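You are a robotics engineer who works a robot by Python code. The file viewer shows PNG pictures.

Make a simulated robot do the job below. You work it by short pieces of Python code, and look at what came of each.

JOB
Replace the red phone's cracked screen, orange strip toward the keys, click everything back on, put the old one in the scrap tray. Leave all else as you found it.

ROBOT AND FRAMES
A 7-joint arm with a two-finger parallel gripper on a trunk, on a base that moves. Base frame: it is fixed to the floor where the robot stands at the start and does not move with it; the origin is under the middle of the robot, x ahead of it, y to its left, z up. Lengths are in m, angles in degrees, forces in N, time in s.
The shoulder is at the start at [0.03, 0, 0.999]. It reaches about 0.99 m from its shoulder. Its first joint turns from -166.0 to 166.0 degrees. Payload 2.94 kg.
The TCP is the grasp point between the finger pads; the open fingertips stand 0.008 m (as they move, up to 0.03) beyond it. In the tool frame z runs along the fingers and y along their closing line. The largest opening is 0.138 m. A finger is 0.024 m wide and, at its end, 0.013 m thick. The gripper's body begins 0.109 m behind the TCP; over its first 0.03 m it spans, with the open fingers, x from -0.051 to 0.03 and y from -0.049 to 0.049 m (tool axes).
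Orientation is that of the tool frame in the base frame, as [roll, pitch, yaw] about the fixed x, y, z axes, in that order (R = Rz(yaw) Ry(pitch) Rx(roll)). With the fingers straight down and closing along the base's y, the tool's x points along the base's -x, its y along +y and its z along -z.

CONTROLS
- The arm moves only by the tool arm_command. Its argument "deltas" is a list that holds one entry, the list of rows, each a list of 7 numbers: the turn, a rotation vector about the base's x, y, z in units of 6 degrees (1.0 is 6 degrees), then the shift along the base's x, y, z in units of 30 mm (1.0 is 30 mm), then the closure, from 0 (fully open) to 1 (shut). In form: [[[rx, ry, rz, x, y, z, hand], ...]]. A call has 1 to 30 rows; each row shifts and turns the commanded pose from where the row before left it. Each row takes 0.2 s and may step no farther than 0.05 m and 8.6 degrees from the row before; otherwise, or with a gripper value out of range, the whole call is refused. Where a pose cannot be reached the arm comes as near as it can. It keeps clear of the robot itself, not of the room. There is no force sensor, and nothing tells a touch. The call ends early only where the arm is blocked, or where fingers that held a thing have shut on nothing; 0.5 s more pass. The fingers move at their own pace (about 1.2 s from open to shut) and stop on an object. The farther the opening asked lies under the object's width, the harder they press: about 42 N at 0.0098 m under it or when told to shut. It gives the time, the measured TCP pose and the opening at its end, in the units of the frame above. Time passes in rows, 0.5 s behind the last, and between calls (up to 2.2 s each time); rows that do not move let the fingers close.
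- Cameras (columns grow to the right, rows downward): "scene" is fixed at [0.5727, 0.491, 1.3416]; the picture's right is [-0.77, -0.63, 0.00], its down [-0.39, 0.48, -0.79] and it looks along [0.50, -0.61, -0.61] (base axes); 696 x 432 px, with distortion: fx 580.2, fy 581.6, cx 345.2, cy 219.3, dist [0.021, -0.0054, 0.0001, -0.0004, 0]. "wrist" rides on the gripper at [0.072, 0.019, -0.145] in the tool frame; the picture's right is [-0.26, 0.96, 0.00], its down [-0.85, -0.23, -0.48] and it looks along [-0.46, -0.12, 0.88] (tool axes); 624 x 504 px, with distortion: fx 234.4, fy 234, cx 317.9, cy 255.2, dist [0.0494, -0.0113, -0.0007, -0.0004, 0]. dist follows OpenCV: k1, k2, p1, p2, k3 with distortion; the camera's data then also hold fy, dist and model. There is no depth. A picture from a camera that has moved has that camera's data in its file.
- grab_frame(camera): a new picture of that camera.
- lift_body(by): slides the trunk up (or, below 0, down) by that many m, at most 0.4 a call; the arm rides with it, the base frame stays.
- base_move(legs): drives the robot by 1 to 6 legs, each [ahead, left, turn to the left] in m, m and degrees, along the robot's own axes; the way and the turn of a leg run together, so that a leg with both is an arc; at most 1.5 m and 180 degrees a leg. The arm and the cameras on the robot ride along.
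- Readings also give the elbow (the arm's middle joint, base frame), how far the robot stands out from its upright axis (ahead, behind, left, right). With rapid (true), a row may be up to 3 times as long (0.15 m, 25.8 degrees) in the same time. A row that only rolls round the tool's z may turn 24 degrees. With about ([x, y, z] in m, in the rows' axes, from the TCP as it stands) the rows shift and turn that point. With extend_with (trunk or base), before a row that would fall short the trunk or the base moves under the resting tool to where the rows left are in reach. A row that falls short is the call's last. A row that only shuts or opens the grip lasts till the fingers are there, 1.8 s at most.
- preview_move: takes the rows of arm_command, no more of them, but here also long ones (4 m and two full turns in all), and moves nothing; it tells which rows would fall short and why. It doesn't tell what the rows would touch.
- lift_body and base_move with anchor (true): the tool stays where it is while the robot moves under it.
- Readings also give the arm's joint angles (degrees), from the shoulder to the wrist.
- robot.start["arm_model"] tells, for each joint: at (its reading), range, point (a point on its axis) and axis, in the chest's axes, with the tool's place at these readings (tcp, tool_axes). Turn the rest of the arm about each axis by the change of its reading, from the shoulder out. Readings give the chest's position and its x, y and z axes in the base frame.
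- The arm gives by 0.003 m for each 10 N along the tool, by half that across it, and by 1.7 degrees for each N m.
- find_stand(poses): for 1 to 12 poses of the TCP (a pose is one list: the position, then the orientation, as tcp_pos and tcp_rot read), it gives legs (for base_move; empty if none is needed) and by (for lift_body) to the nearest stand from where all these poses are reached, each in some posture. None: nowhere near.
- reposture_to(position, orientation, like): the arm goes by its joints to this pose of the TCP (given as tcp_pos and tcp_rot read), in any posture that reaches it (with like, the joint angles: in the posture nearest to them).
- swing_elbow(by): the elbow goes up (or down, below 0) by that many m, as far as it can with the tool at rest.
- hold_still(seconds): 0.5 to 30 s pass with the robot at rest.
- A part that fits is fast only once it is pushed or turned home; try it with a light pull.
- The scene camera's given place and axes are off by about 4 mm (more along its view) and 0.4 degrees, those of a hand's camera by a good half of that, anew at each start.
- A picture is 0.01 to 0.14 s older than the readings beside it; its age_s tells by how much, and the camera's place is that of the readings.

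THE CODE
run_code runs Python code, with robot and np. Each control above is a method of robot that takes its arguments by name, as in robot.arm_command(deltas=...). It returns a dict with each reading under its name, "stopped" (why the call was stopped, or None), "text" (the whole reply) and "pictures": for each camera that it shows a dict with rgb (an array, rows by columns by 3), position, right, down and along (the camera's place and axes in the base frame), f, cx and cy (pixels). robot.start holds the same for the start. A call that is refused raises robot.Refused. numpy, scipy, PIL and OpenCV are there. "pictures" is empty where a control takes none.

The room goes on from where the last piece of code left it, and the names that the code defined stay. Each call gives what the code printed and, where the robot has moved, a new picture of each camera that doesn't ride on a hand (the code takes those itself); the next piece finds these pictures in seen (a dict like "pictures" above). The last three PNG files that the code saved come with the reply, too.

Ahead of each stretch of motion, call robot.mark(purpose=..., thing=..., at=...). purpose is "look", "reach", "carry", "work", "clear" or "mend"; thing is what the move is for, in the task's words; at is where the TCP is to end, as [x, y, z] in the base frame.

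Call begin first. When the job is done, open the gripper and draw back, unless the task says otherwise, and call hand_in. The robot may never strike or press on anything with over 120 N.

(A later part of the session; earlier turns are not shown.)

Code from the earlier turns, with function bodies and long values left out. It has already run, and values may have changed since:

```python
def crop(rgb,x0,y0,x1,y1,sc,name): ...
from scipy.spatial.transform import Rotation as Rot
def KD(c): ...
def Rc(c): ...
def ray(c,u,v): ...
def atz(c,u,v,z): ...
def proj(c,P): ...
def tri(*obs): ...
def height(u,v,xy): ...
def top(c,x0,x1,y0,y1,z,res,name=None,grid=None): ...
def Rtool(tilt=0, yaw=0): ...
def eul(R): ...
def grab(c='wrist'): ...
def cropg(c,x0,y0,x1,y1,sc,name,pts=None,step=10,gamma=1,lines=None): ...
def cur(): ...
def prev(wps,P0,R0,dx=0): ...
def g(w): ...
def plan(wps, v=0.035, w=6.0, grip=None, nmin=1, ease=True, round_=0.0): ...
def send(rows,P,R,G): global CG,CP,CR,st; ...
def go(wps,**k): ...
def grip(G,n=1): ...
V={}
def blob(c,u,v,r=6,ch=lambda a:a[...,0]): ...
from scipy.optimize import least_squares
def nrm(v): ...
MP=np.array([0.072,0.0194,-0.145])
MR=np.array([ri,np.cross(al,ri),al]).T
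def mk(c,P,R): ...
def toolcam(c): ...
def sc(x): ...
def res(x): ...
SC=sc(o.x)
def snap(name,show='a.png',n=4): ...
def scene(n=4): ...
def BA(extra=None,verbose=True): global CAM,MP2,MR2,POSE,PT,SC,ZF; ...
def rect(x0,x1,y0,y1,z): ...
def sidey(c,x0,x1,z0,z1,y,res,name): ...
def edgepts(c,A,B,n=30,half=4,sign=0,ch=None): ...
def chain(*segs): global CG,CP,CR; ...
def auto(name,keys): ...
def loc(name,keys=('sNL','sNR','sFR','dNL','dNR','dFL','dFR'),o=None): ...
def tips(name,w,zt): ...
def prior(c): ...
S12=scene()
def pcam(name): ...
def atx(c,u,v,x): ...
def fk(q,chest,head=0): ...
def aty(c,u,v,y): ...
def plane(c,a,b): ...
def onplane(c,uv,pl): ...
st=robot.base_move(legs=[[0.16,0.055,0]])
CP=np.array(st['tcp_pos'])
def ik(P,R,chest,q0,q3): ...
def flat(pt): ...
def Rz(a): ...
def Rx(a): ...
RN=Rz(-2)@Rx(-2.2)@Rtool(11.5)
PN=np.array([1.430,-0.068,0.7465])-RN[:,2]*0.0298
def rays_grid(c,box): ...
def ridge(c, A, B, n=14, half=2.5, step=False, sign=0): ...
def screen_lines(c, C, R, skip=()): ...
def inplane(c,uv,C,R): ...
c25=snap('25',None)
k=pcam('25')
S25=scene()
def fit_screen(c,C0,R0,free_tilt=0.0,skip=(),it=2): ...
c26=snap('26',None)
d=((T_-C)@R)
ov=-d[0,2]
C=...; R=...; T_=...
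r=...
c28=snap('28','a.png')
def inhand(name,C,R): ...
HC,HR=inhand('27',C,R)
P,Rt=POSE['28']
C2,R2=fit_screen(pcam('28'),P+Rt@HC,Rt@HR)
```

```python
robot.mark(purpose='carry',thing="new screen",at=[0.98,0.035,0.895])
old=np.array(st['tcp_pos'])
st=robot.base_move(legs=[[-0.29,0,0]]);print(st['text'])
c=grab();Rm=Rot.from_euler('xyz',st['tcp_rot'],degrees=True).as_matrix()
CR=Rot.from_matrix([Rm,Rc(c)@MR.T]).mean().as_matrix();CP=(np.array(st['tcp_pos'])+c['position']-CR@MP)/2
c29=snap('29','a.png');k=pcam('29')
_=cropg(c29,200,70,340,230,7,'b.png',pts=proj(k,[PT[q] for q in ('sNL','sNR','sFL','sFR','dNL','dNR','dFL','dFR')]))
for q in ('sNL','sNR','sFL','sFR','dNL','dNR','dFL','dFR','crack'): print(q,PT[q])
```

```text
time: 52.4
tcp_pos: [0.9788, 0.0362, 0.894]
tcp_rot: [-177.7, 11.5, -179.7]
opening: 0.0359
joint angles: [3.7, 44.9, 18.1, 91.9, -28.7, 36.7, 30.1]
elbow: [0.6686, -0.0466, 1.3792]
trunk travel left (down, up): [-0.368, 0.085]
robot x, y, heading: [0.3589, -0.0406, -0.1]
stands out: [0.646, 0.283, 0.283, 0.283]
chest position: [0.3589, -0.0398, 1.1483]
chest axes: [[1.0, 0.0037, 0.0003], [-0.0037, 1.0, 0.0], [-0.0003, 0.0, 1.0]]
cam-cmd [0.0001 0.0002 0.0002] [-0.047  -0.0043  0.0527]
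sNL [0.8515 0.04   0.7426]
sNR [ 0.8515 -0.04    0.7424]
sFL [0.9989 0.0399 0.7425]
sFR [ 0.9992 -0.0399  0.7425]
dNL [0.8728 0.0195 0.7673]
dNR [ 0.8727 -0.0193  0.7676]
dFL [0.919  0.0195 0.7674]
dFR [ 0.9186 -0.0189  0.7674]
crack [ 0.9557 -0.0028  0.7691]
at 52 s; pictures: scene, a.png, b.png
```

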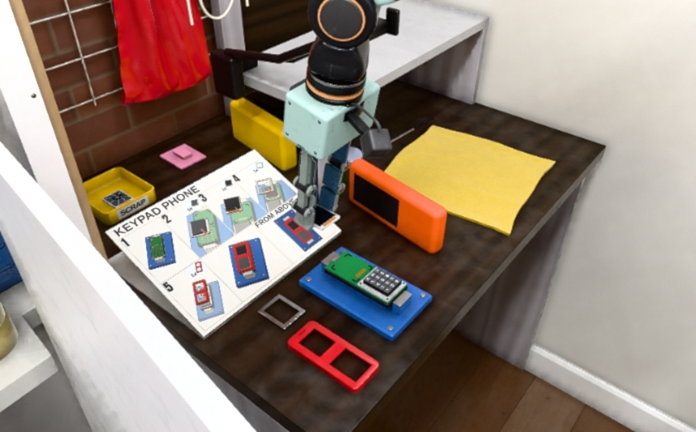

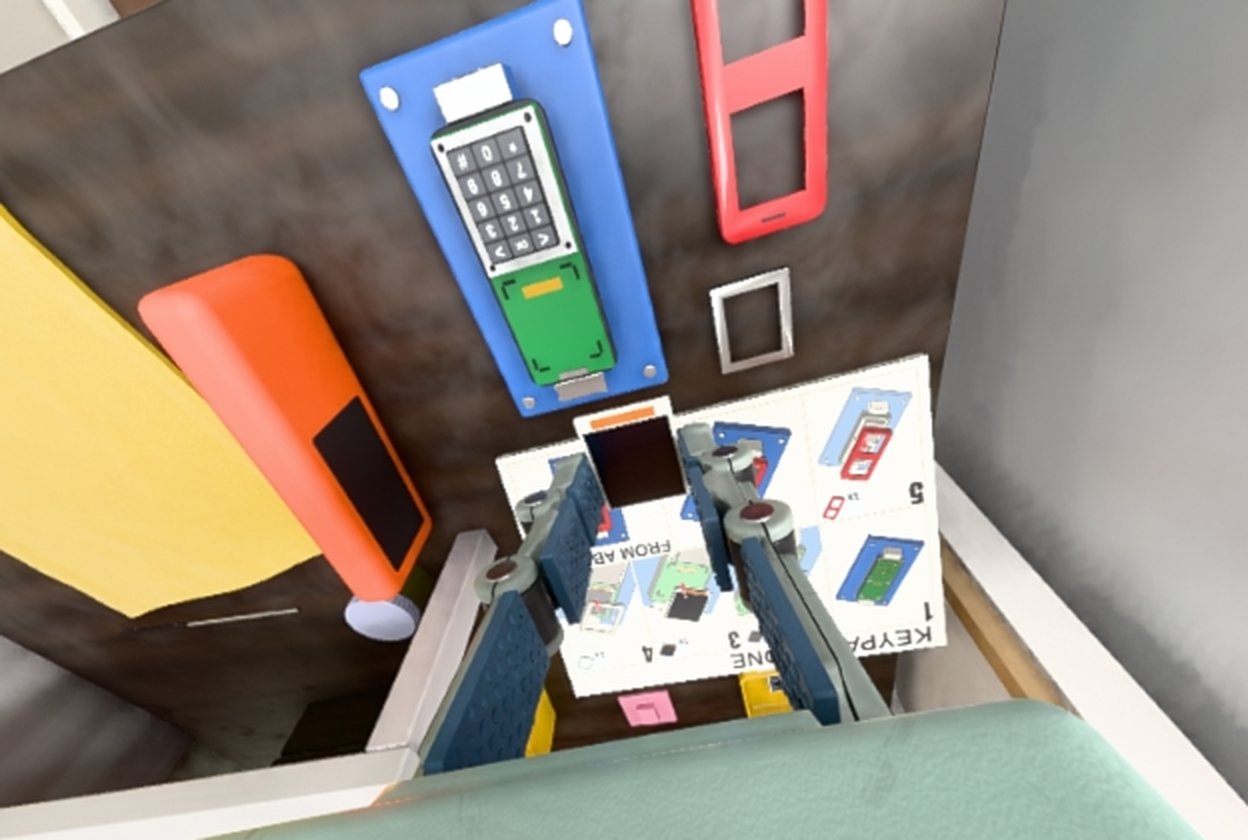

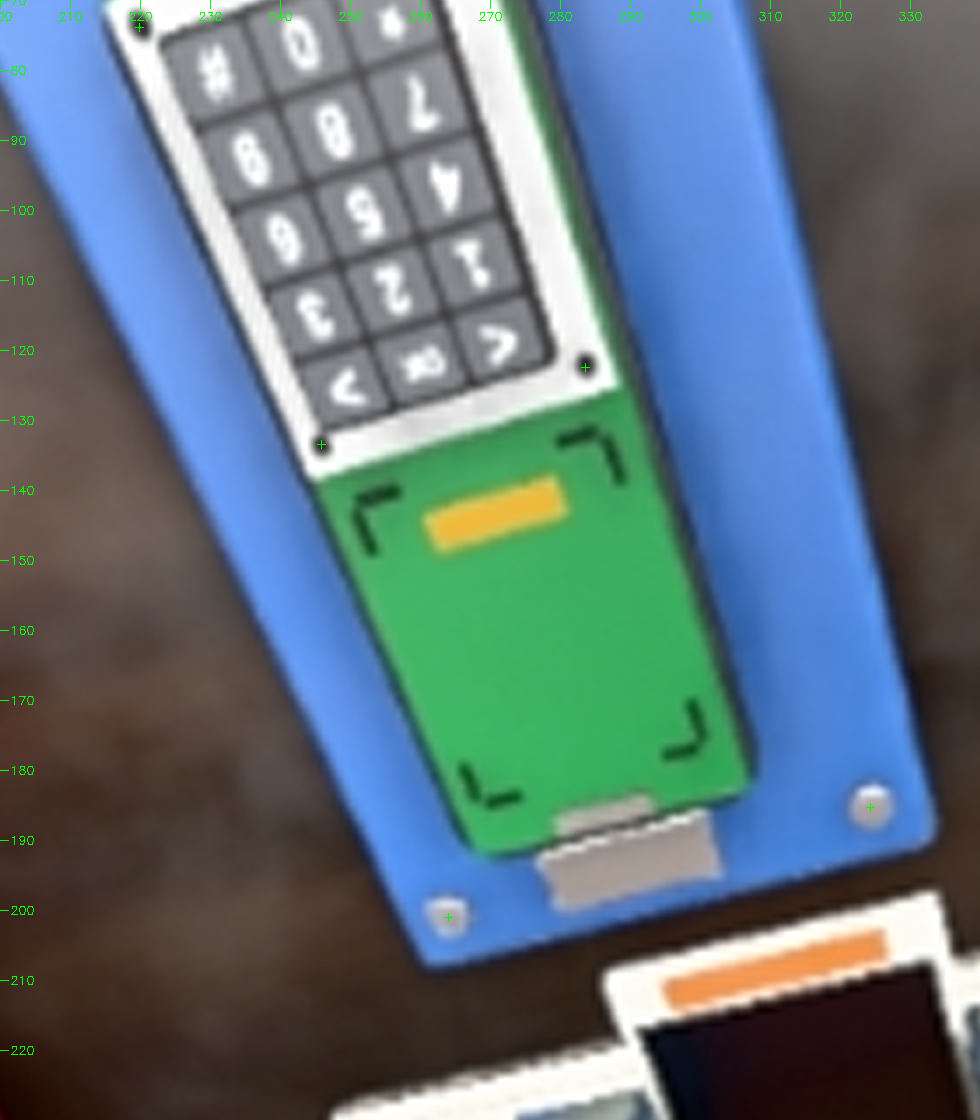

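```python
K5=('sNL','sNR','dNL','dNR','dFL')
for v in ('14','15'):
    loc(v,keys=K5+('sFR',));C=np.array([.95,0,.769]);L=screen_lines(CAM[v],C,np.eye(3))
    print({k:round(float(np.median(inplane(CAM[v],L[k],C,np.eye(3))[:,1 if k in 'LR' else 0])),5) for k in L});a,b=fit_screen(CAM[v],C,np.eye(3));print(a,eul(b))
loc('29',keys=K5+('sFR','sFL','dFR'))
im=top(CAM['29'],0.915,0.985,-0.03,0.03,0.7658,0.00008,'a.png',0.005)
HC=np.array([0.0039,0.0,0.0283]);HR=HR@Rz(-0.1)
RS=HR.T;SEAT=np.array([0.950,0.0,0.769]);PS=SEAT-RS@HC;print(PS,eul(RS))
robot.mark(purpose='carry',thing="new screen",at=PS.tolist())
r=chain(([(PS+[0,0,0.04],RS),(PS+[0,0,0.012],RS)],dict(v=0.025,round_=0.03)),([(PS+[0,0,0.004],RS)],dict(v=0.005,ease=False)))
c30=snap('30',None);loc('30',keys=K5+('dFR','sFR'))
def held(name):
    P,Rt=POSE[name];print('held: offset',P+Rt@HC-SEAT,np.round(eul(Rt@HR),2));return P+Rt@HC-SEAT,Rt@HR
held('30')
_=cropg(c30,260,165,380,275,9,'b.png')
S30=scene();_=cropg(S30,310,225,400,305,12,'c.png')
```

```text
14 true [0.9503 0.0006 0.7995] true-cmd [ 0.0006  0.0006 -0.001 ] rot [0.138  0.113  0.1751] res px [-0.1 -0.   0.1  0.  -0.  -0.  -0.1 -0.   0.2  0.2  0.1 -0.1]
{'L': 0.01724, 'R': -0.0171, 'F': 0.02145, 'G': -0.01656}
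[0.9499 0.0001 0.769 ] [2.3899019252763008e-05, 0.0001676507407105353, -0.06612248814952658]
15 true [0.9507 0.0003 0.7959] true-cmd [ 0.0011  0.0006 -0.    ] rot [0.1346 0.0612 0.1423] res px [-0.1  0.   0.   0.   0.1 -0.1 -0.2 -0.   0.1  0.2  0.1 -0.1]
{'L': 0.01713, 'R': -0.01716, 'F': 0.02146, 'G': -0.01654}
[ 0.95   -0.      0.7688] [-5.8219918897278166e-05, 0.00010773228307621857, -0.07523452133884066]
29 true [0.9791 0.0363 0.8947] true-cmd [ 0.0002 -0.0001  0.0004] rot [ 0.0149  0.0396 -0.0074] res px [-0.  -0.1  0.1 -0.1  0.1  0.1  0.   0.   0.  -0.   0.2 -0.  -0.2 -0.
 -0.3  0.8]
[0.9482 0.0011 0.7975] [-177.82769949457813, 11.467308383808541, -179.44974469454044]
t 54.3 cmd [0.9482 0.0011 0.8015] meas [0.9475, 0.0017, 0.8013] [-177.7, 11.5, -179.7] open 0.0359 stopped None q [2.9, 51.0, 11.2, 98.9, -32.6, 22.3, 32.8]
cam-cmd [-0.0006  0.0016  0.0016] [-0.3058 -0.1034 -0.0849]
30 true [0.9472 0.0012 0.803 ] true-cmd [-0.001   0.0002  0.0015] rot [-0.1486 -0.141  -0.1217] res px [-0.2  0.2  0.1 -0.3  0.1  0.  -0.1  0.   0.1 -0.  -0.6 -0.1  1.5  0.5]
held: offset [-0.001   0.0001  0.0055] [-0.15 -0.14 -0.12]
at 54 s; pictures: scene, a.png, b.png, c.png
```

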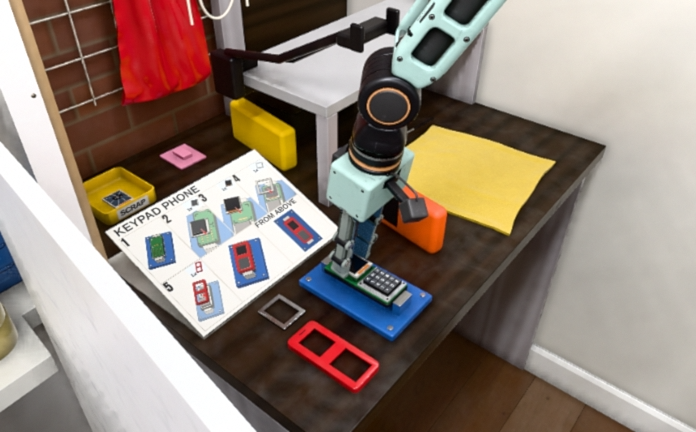

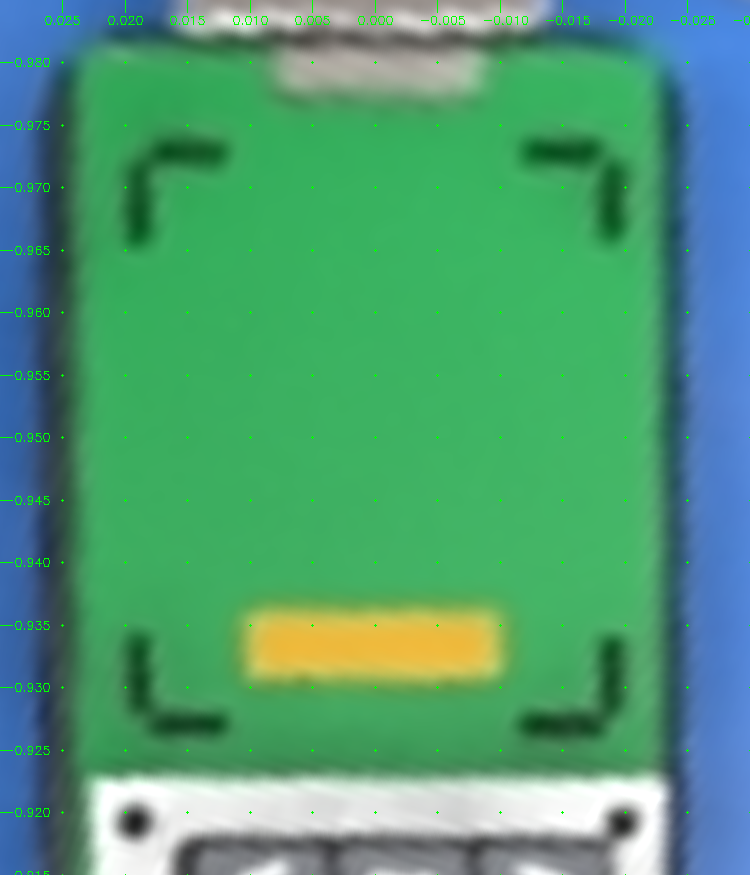

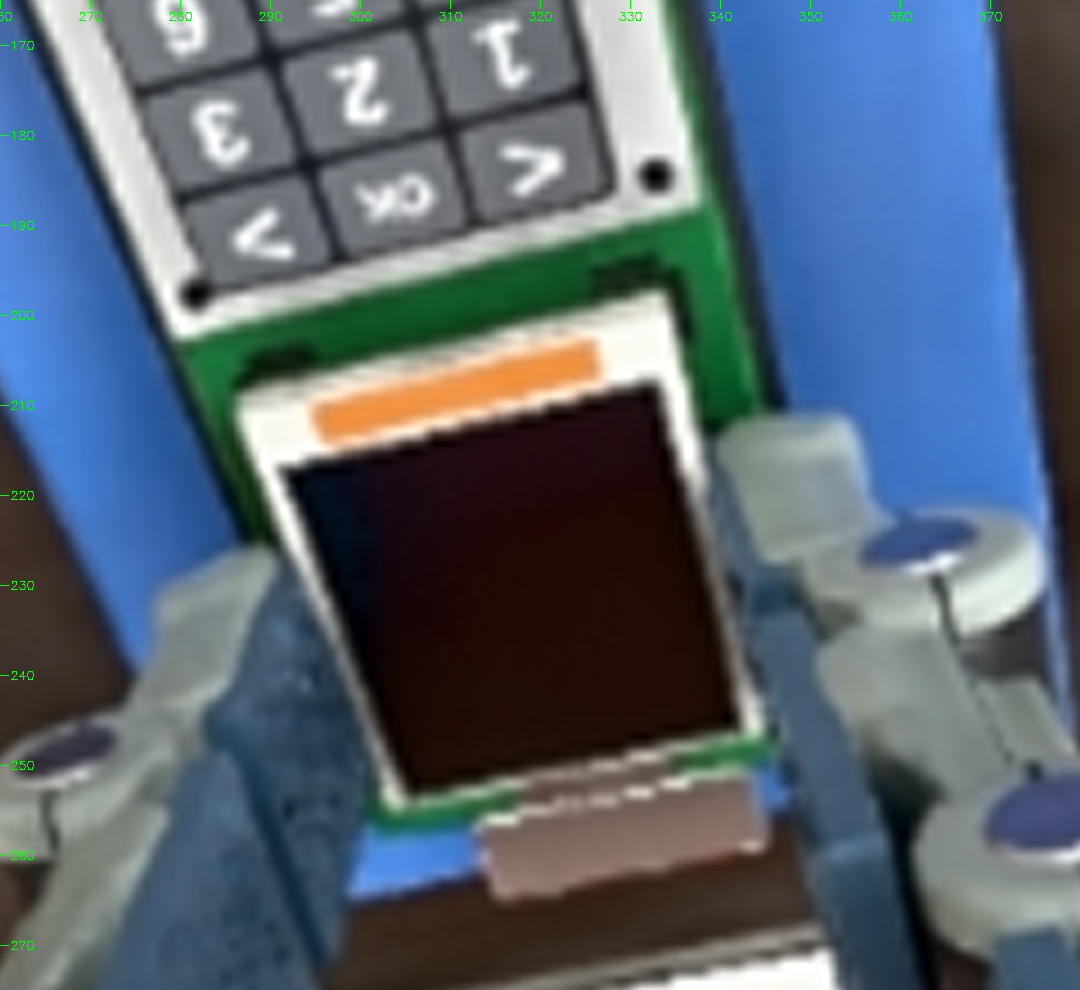

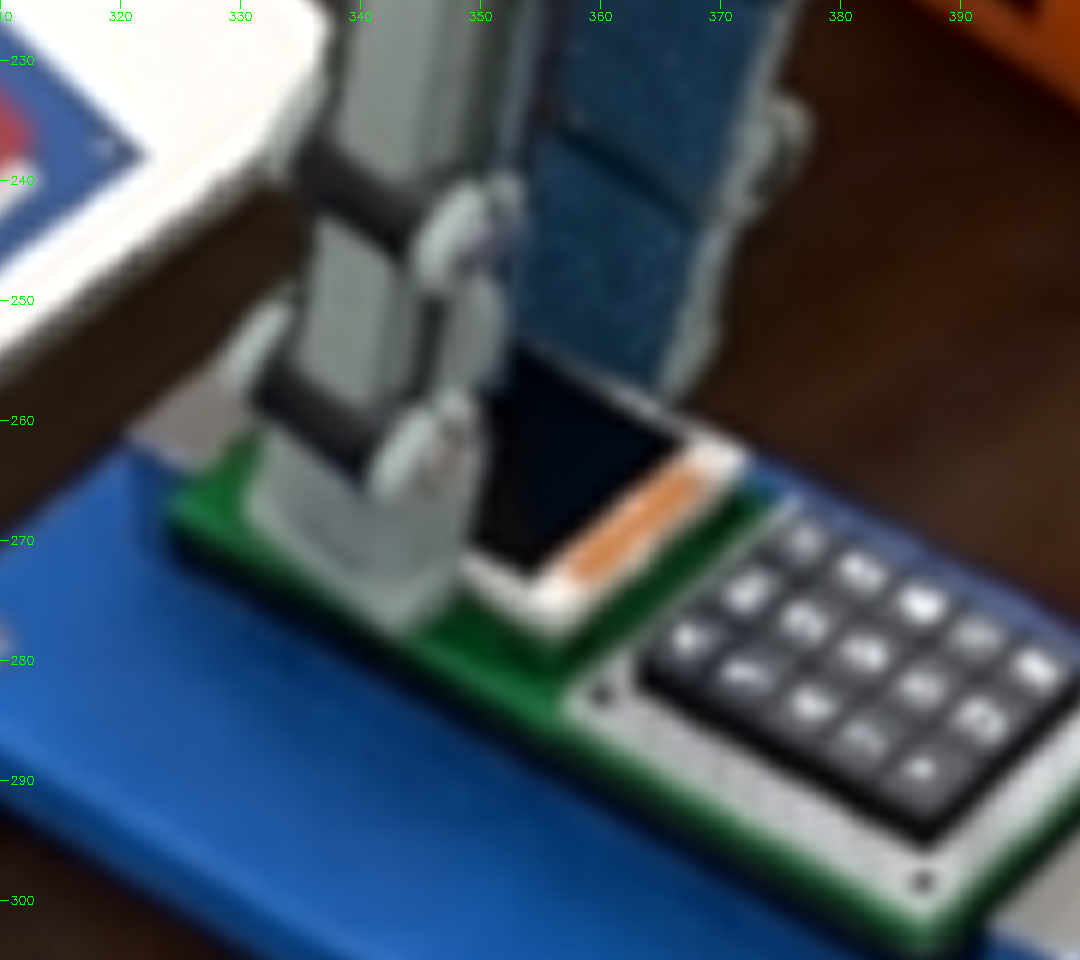

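```python
def orange(c,P,r):
    u,v=proj(c,P)[0];a=np.asarray(c['rgb']).astype(float)
    Y,X=np.mgrid[int(v)-r:int(v)+r+1,int(u)-r:int(u)+r+1];A=a[Y,X];w=A[...,0]-A[...,2];w2=A[...,0]-A[...,1]
    w=np.clip((w/np.percentile(w,99)-.25)/.5,0,1)*(w2>8)
    return (w*X).sum()/w.sum(),(w*Y).sum()/w.sum()
O0=SEAT+[-0.0197,0,0]
loc('30',keys=K5);e,Rh=held('30')
loc('15',keys=K5)
a0=orange(dict(SC,rgb=S12['rgb']),O0,11);b0=orange(CAM['15'],O0,20);o0=tri((SC,*a0),(CAM['15'],*b0))
a1=orange(dict(SC,rgb=S30['rgb']),O0+e,11);b1=orange(CAM['30'],O0+e,20);o1=tri((SC,*a1),(CAM['30'],*b1))
print(a0,a1,o0,o1,o1[0]-o0[0])
C,R=fit_screen(CAM['30'],SEAT+e,Rh);print(C-SEAT,eul(R))
C,R=fit_screen(CAM['30'],SEAT+e,Rh,free_tilt=3);print(C-SEAT,eul(R))
for v in ('26','27','28','30'):
    k=pcam(v);P,Rt=prior(V[v]);print(v,orange(k,P+Rt@(HC+HR@[-.0197,0,0]),19) if v in('28','30') else '')
    L=screen_lines(k,P+Rt@HC,Rt@HR);print({q:(round(float(np.median(inplane(k,L[q],P+Rt@HC,Rt@HR)[:,1 if q in 'LR' else 0])),5),round(float(np.degrees(np.polyfit(*(inplane(k,L[q],P+Rt@HC,Rt@HR)[:,[0,1] if q in 'LR' else [1,0]].T),1)[0])),2)) for q in L})
```

```text
30 true [0.9472 0.0012 0.8028] true-cmd [-0.0009  0.0001  0.0013] rot [-0.1559 -0.0492 -0.1596] res px [-0.2  0.1  0.  -0.3  0.1 -0.  -0.1  0.   0.2  0.1]
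held: offset [-0.0009  0.      0.0053] [-0.16 -0.05 -0.16]
15 true [0.9507 0.0003 0.7962] true-cmd [0.0011 0.0006 0.0003] rot [0.1236 0.0138 0.1231] res px [-0.1  0.   0.1  0.   0.  -0.1 -0.1 -0.   0.1  0.1]
(np.float64(362.352171637886), np.float64(271.22762951334386)) (np.float64(362.83270536454063), np.float64(268.7346485061841)) (array([0.9302, 0.0003, 0.7695]), [0.0001, 0.0001]) (array([0.9294, 0.0002, 0.7747]), [0.0001, 0.0001]) [-0.0008 -0.0001  0.0052]
[-0.0006 -0.0002  0.0048] [-0.15578993052398143, -0.04954843802945469, -0.3049332522606757]
[-0.0007 -0.0001  0.005 ] [-0.21899614994820987, 0.13424494385720104, -0.3368121558526961]
26 
{'L': (0.0167, 0.34), 'R': (-0.01752, -0.18), 'F': (0.02124, 0.81), 'G': (-0.01663, 0.12)}
27 
{'L': (0.01711, 2.66), 'R': (-0.01726, -0.01), 'F': (0.02168, 0.52), 'G': (-0.01642, 0.21)}
28 (np.float64(310.7572715761657), np.float64(208.6031600389041))
{'L': (0.01688, -0.37), 'R': (-0.01725, 0.01), 'F': (0.02148, 0.12), 'G': (-0.01642, 0.15)}
30 (np.float64(310.78025183440536), np.float64(208.4874535736933))
{'L': (0.01696, -0.41), 'R': (-0.01726, 0.07), 'F': (0.02152, 0.1), 'G': (-0.01638, 0.18)}
at 54 s; pictures: none, as the robot has not moved
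```

```python
HC=HC+RS.T@[0.0001,-0.0001,-0.0001];HR=HR@Rz(-0.14)
robot.mark(purpose='carry',thing="new screen",at=PS.tolist())
r=go([(CP+[0.0008,0.0001,-0.003],Rz(0.28)@CR)],v=0.002,ease=False)
c31=snap('31',None);loc('31',keys=K5);e,Rh=held('31')
S31=scene()
def otri(name,S,e):
    o1=tri((SC,*orange(dict(SC,rgb=S['rgb']),O0+e,11)),(CAM[name],*orange(CAM[name],O0+e,20)));print('strip offset',o1[0]-o0[0],o1[1]);return o1[0]-o0[0]
otri('31',S31,e)
_=cropg(c31,260,165,380,275,9,'b.png')
```

```text
t 55.7 cmd [0.949  0.0012 0.7985] meas [0.9486, 0.0012, 0.7987] [-177.6, 11.5, -179.1] open 0.0359 stopped None q [3.0, 51.6, 11.3, 98.4, -32.7, 22.2, 32.3]
cam-cmd [0.001  0.0001 0.0004] [-0.2764  0.0321  0.198 ]
31 true [0.9483 0.0013 0.7989] true-cmd [-0.0007  0.0002  0.0004] rot [-0.1583 -0.0015  0.0652] res px [-0.3  0.   0.1 -0.2  0.  -0.  -0.1  0.   0.2  0.1]
held: offset [0.0002 0.0001 0.0013] [-0.16 -0.    0.21]
strip offset [ 0.0002 -0.0002  0.0014] [0.0002, 0.0002]
at 56 s; pictures: scene, b.png
```

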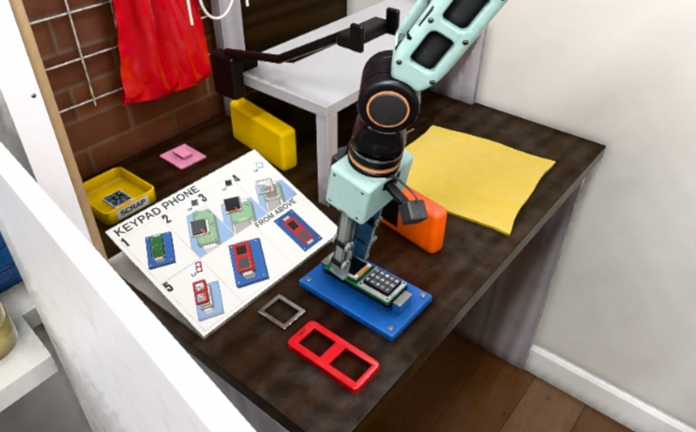

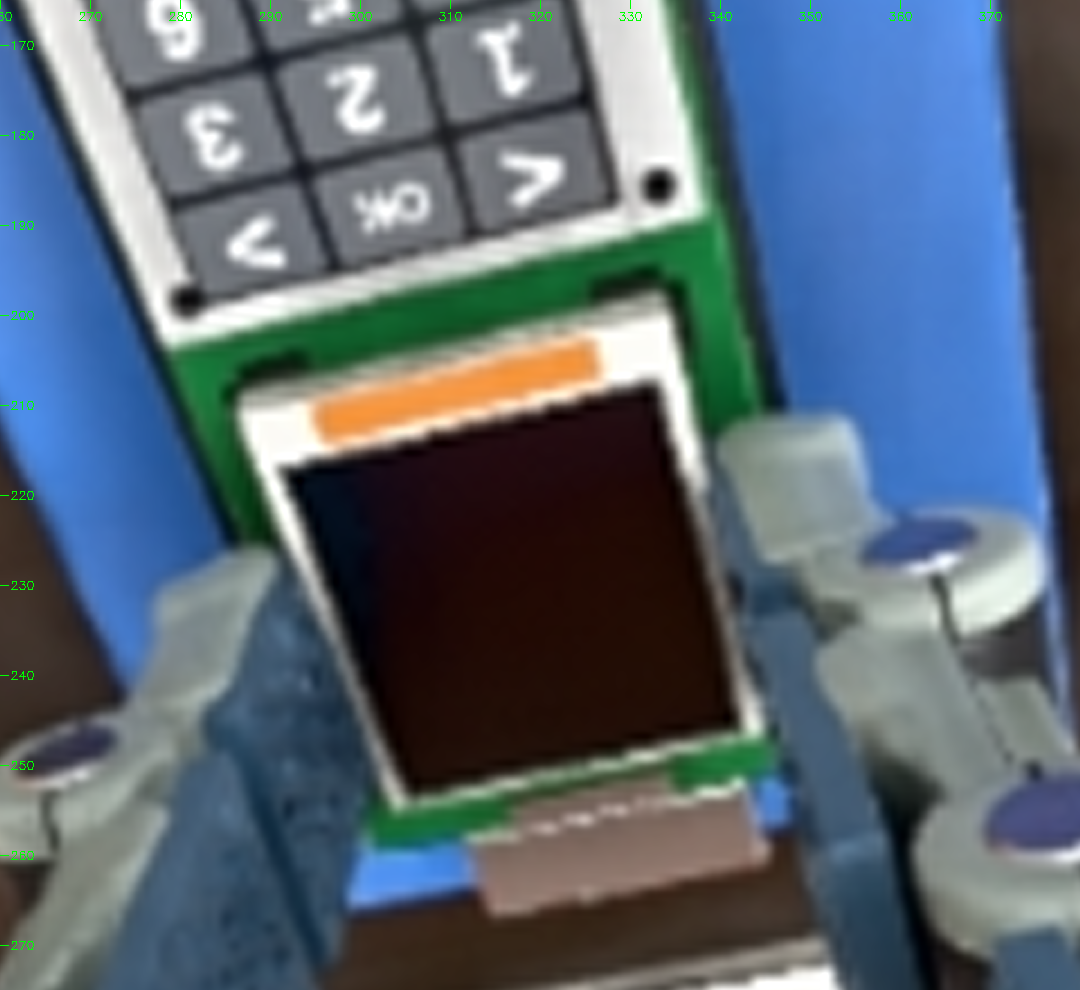

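```python
robot.mark(purpose='work',thing="new screen",at=PS.tolist())
r=go([(CP+[-0.0001,0.0,-0.0028],Rz(-0.1)@CR)],v=0.001,ease=False)
c32=snap('32',None);loc('32',keys=K5);e,Rh=held('32')
S32=scene();otri('32',S32,e)
C,R=fit_screen(CAM['32'],SEAT+e,Rh,free_tilt=3);print(C-SEAT,eul(R))
_=cropg(c32,260,165,380,275,9,'b.png')
```

```text
t 56.5 cmd [0.9489 0.0012 0.7957] meas [0.9487, 0.0012, 0.7986] [-177.6, 11.5, -179.2] open 0.0359 stopped None q [3.1, 51.7, 11.4, 98.3, -32.7, 22.2, 32.2]
cam-cmd [0.0001 0.0003 0.0029] [-0.0716  0.041   0.3355]
32 true [0.949  0.0011 0.7988] true-cmd [ 0.0002 -0.      0.0031] rot [-0.1051  0.007   0.1526] res px [-0.3  0.   0.1 -0.1  0.  -0.  -0.1  0.1  0.2  0.1]
held: offset [ 0.001  -0.0001  0.0012] [-0.11  0.01  0.19]
strip offset [ 0.001  -0.0003  0.0013] [0.0001, 0.0001]
[ 0.0012 -0.0002  0.0008] [-0.25140120820233675, 0.17862399258928807, 0.0920306330606348]
at 57 s; pictures: scene, b.png
```

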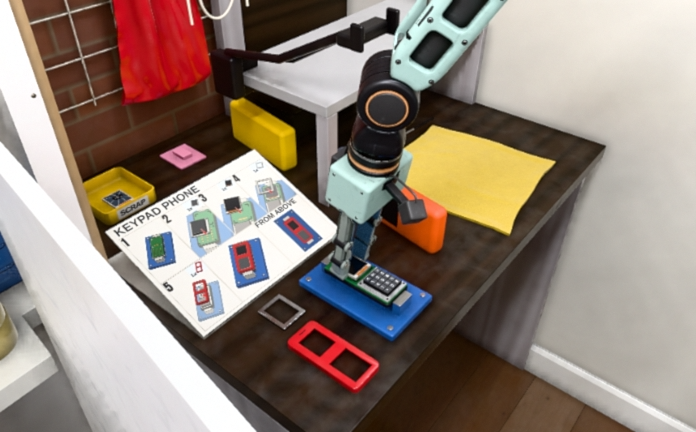

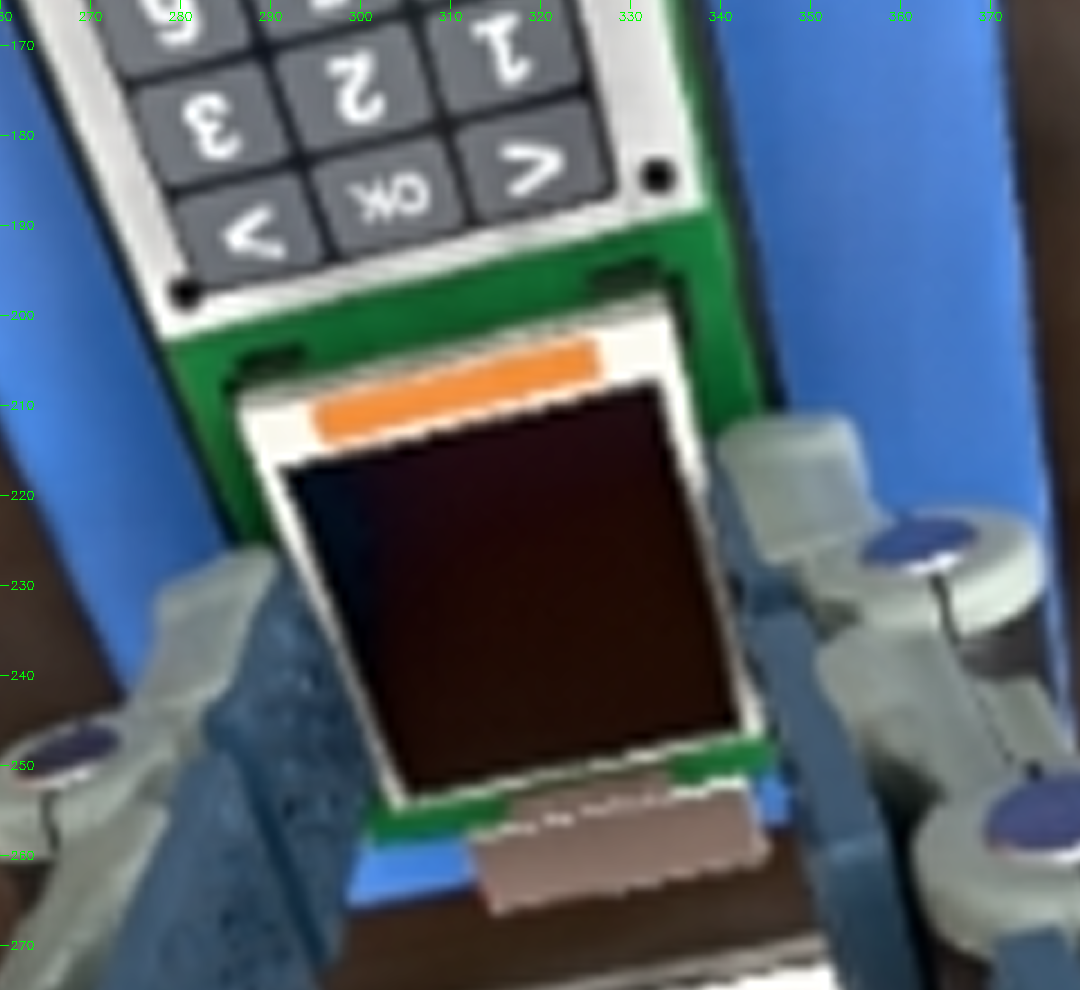

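```python
robot.mark(purpose='carry',thing="new screen",at=(PS+[0,0,0.001]).tolist())
r=go([(CP+[-0.0005,0.0,0.0026],Rz(-0.1)@CR)],v=0.0015,ease=False)
c33=snap('33',None);loc('33',keys=K5);e,Rh=held('33')
S33=scene();otri('33',S33,e)
C,R=fit_screen(CAM['33'],SEAT+e,Rh,free_tilt=3);print(C-SEAT,eul(R))
_=cropg(c33,260,165,380,275,9,'b.png')
```

```text
t 57.0 cmd [0.9484 0.0012 0.7983] meas [0.9486, 0.0011, 0.7986] [-177.5, 11.5, -179.1] open 0.0359 stopped None q [3.1, 51.6, 11.4, 98.4, -32.7, 22.1, 32.3]
cam-cmd [0.0006 0.0003 0.0003] [-0.1011  0.0375  0.3906]
33 true [0.949  0.0011 0.7986] true-cmd [ 0.0007 -0.      0.0003] rot [-0.1422 -0.0192  0.2387] res px [-0.3  0.   0.1 -0.1  0.  -0.1 -0.1  0.   0.2  0.1]
held: offset [ 0.001  -0.0001  0.001 ] [-0.14 -0.02  0.18]
strip offset [ 0.0009 -0.0003  0.0013] [0.0001, 0.0001]
[ 0.0012 -0.0002  0.0006] [-0.265174862120347, 0.1491980725152983, 0.0801149259449041]
at 57 s; pictures: scene, b.png
```

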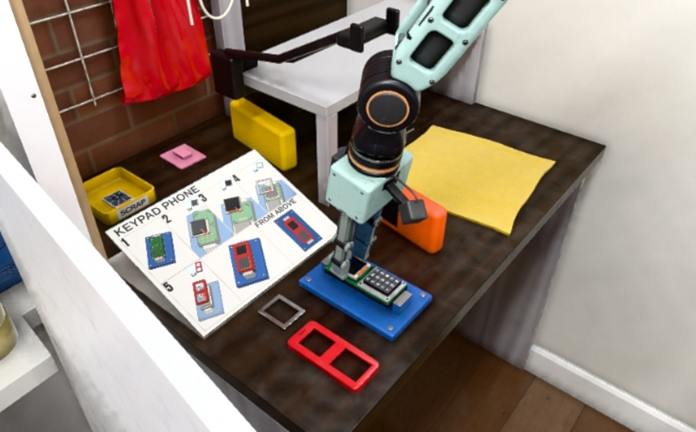

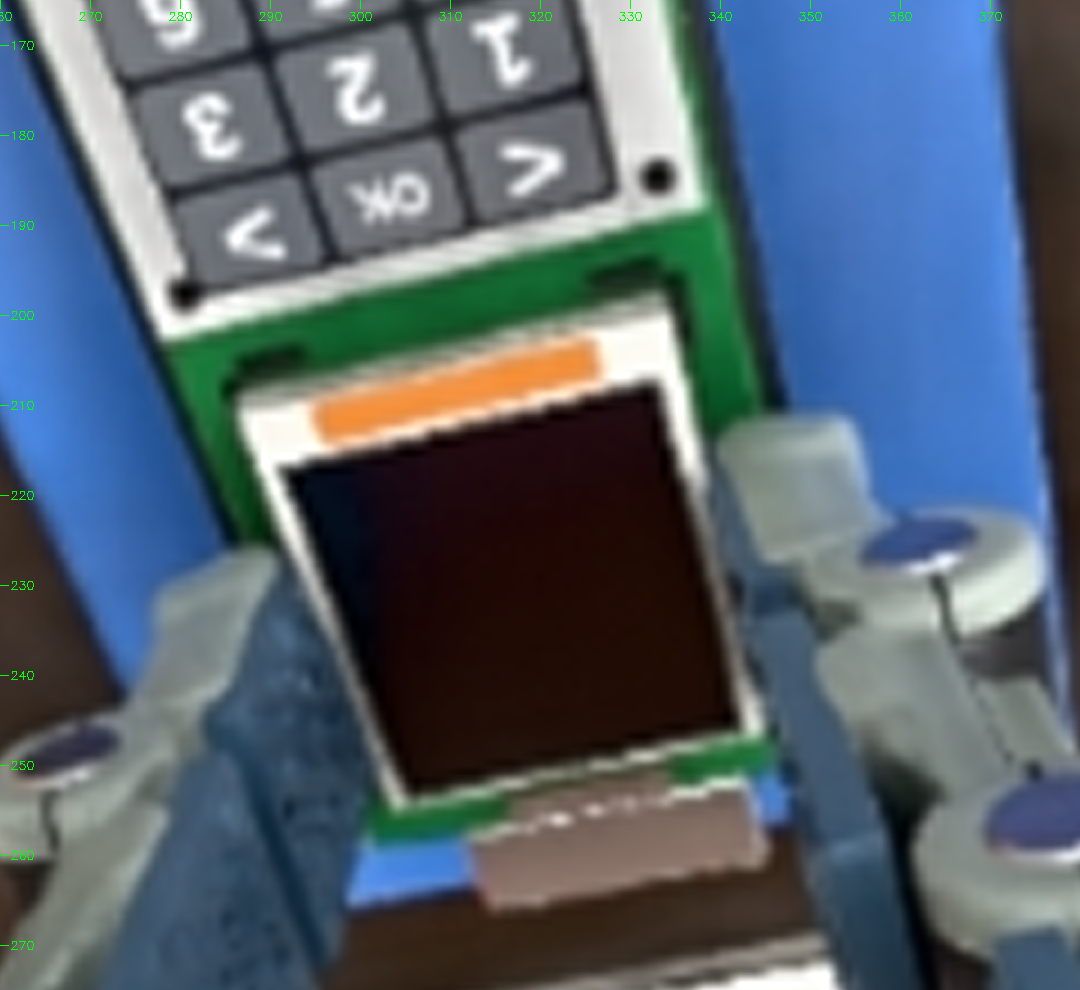

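```python
r=go([(CP+[-0.0005,0.0001,0.0008],None)],v=0.0015,ease=False)
c34=snap('34',None);loc('34',keys=K5);e,Rh=held('34')
S34=scene();otri('34',S34,e)
C,R=fit_screen(CAM['34'],SEAT+e,Rh,free_tilt=3);print(C-SEAT,eul(R))
_=cropg(c34,260,165,380,275,9,'b.png')
```

```text
t 57.5 cmd [0.9479 0.0013 0.7991] meas [0.9494, 0.0015, 0.7987] [-177.5, 11.6, -179.1] open 0.0359 stopped None q [2.8, 51.4, 11.2, 98.6, -32.7, 22.1, 32.5]
cam-cmd [0.0004 0.0013 0.0009] [-0.2248 -0.1008  0.2067]
34 true [0.9483 0.0018 0.7996] true-cmd [0.0004 0.0005 0.0005] rot [-0.184  -0.0558  0.1807] res px [-0.3 -0.1  0.1 -0.1  0.1  0.  -0.1  0.1  0.1  0. ]
held: offset [0.0002 0.0006 0.002 ] [-0.18 -0.06  0.12]
strip offset [0.0001 0.0003 0.0022] [0.0, 0.0]
[0.0004 0.0005 0.0018] [-0.3300088518243964, 0.24214887549869743, -0.007965995284299948]
at 57 s; pictures: scene, b.png
```

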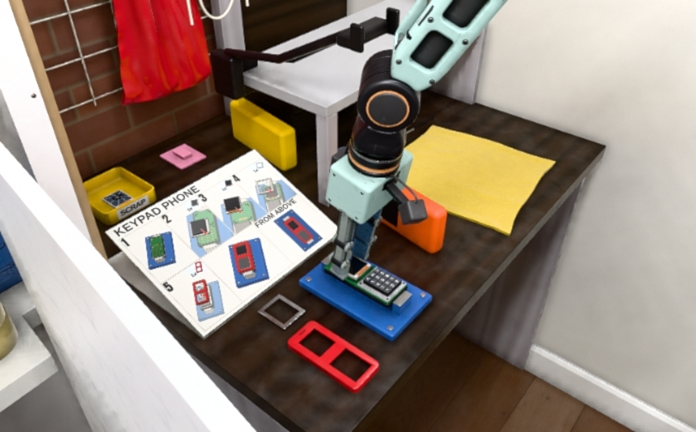

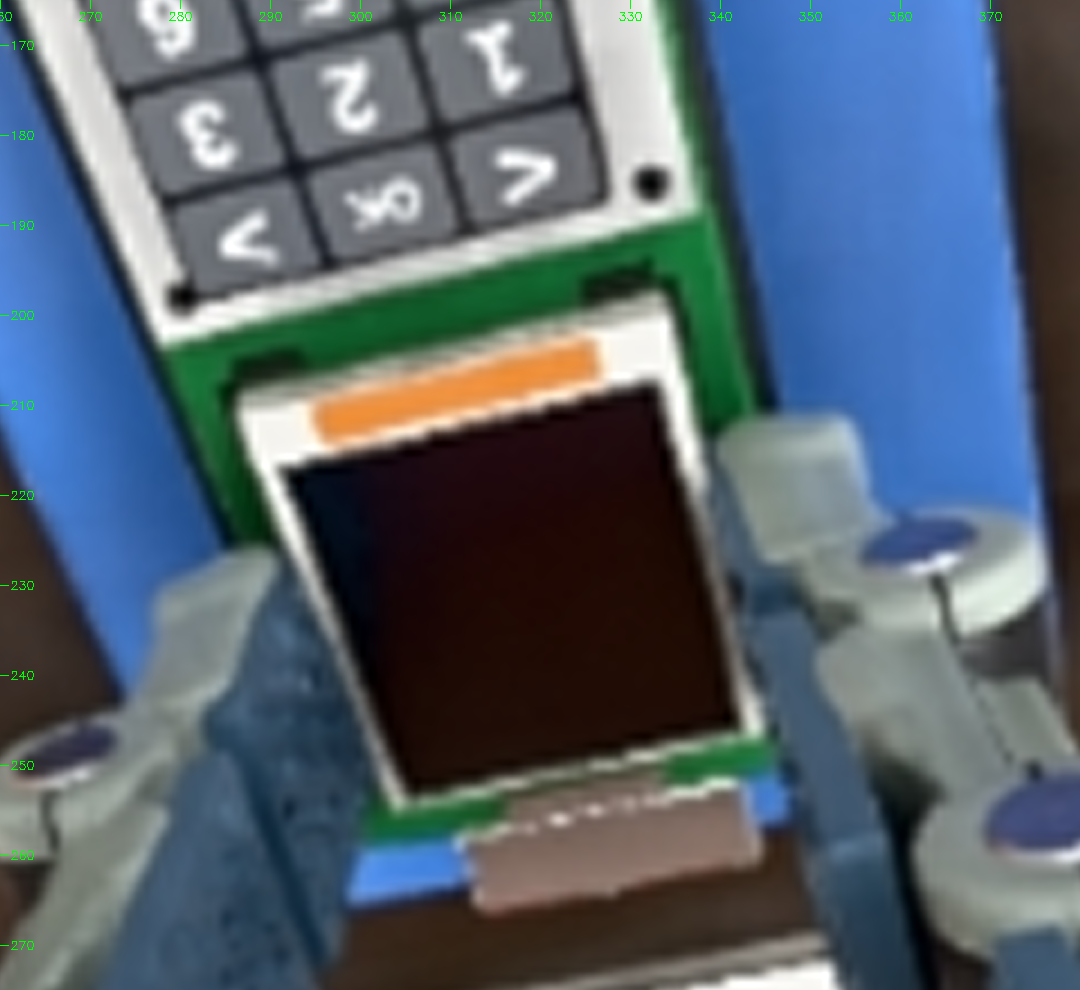

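```python
r=go([(CP+[-0.0003,-0.0004,-0.0015],None)],v=0.0015,ease=False)
c35=snap('35',None);loc('35',keys=K5);e,Rh=held('35')
S35=scene();otri('35',S35,e)
C,R=fit_screen(CAM['35'],SEAT+e,Rh,free_tilt=3);print(C-SEAT,eul(R))
_=cropg(c35,260,165,380,275,9,'b.png')
```

```text
t 58.0 cmd [0.9476 0.0009 0.7976] meas [0.9489, 0.0013, 0.798] [-177.6, 11.6, -179.0] open 0.0359 stopped None q [2.9, 51.4, 11.2, 98.8, -32.7, 21.8, 32.5]
cam-cmd [-0.0002  0.0004  0.0004] [-0.297  -0.1102  0.3383]
35 true [0.9475 0.0013 0.7989] true-cmd [-0.0001  0.0004  0.0013] rot [-0.1754 -0.0724  0.2258] res px [-0.3  0.   0.1 -0.3  0.  -0.1 -0.1  0.2  0.1  0.1]
held: offset [-0.0005  0.0001  0.0014] [-0.18 -0.07  0.17]
strip offset [-0.0005 -0.0002  0.0013] [0.0, 0.0]
[-0.0003 -0.0001  0.001 ] [-0.25601214794618504, -0.0472802023690941, 0.09656156929981698]
at 58 s; pictures: scene, b.png
```

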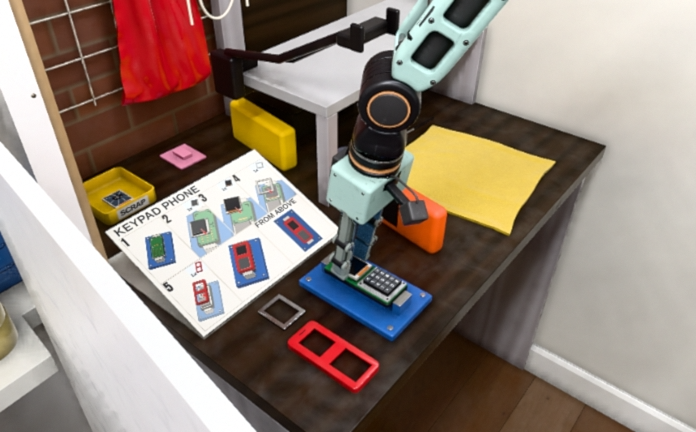

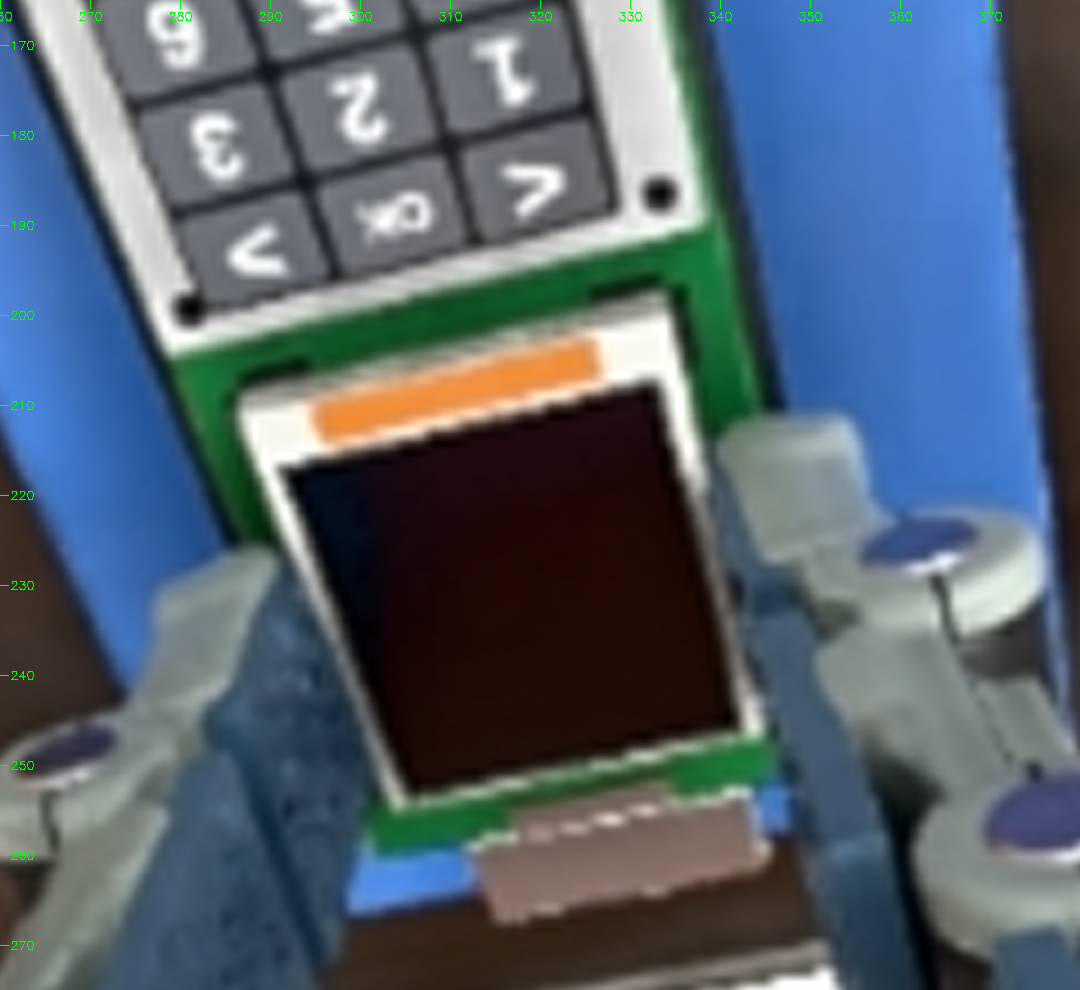

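```python
robot.mark(purpose='clear',thing="new screen",at=CP.tolist())
r=grip(g(0.046))
c36=snap('36',None);loc('36',keys=K5)
S36=scene();otri('36',S36,np.zeros(3))
C,R=fit_screen(CAM['36'],SEAT,np.eye(3),free_tilt=3);print(C-SEAT,eul(R))
_=cropg(c36,260,165,380,275,9,'b.png')
_=cropg(S36,310,225,400,305,12,'c.png')
```

```text
t 58.8 cmd [0.9476 0.0009 0.7976] meas [0.9483, 0.0009, 0.7984] [-177.6, 11.6, -179.0] open 0.0461 stopped None q [2.9, 51.5, 11.1, 98.8, -32.7, 21.8, 32.4]
cam-cmd [-0.0004  0.0005  0.0011] [-0.1835 -0.0065  0.3119]
36 true [0.9476 0.001  0.7983] true-cmd [0.     0.0001 0.0007] rot [-0.1431 -0.0628  0.1902] res px [-0.3  0.1  0.1 -0.3  0.1 -0.1 -0.1  0.1  0.2  0.1]
strip offset [ 0.0004 -0.0004 -0.0004] [0.0001, 0.0001]
[-0.     -0.0002  0.0002] [-0.17133300077676786, 0.3881521424988716, -0.11260398593392187]
at 59 s; pictures: scene, b.png, c.png
```

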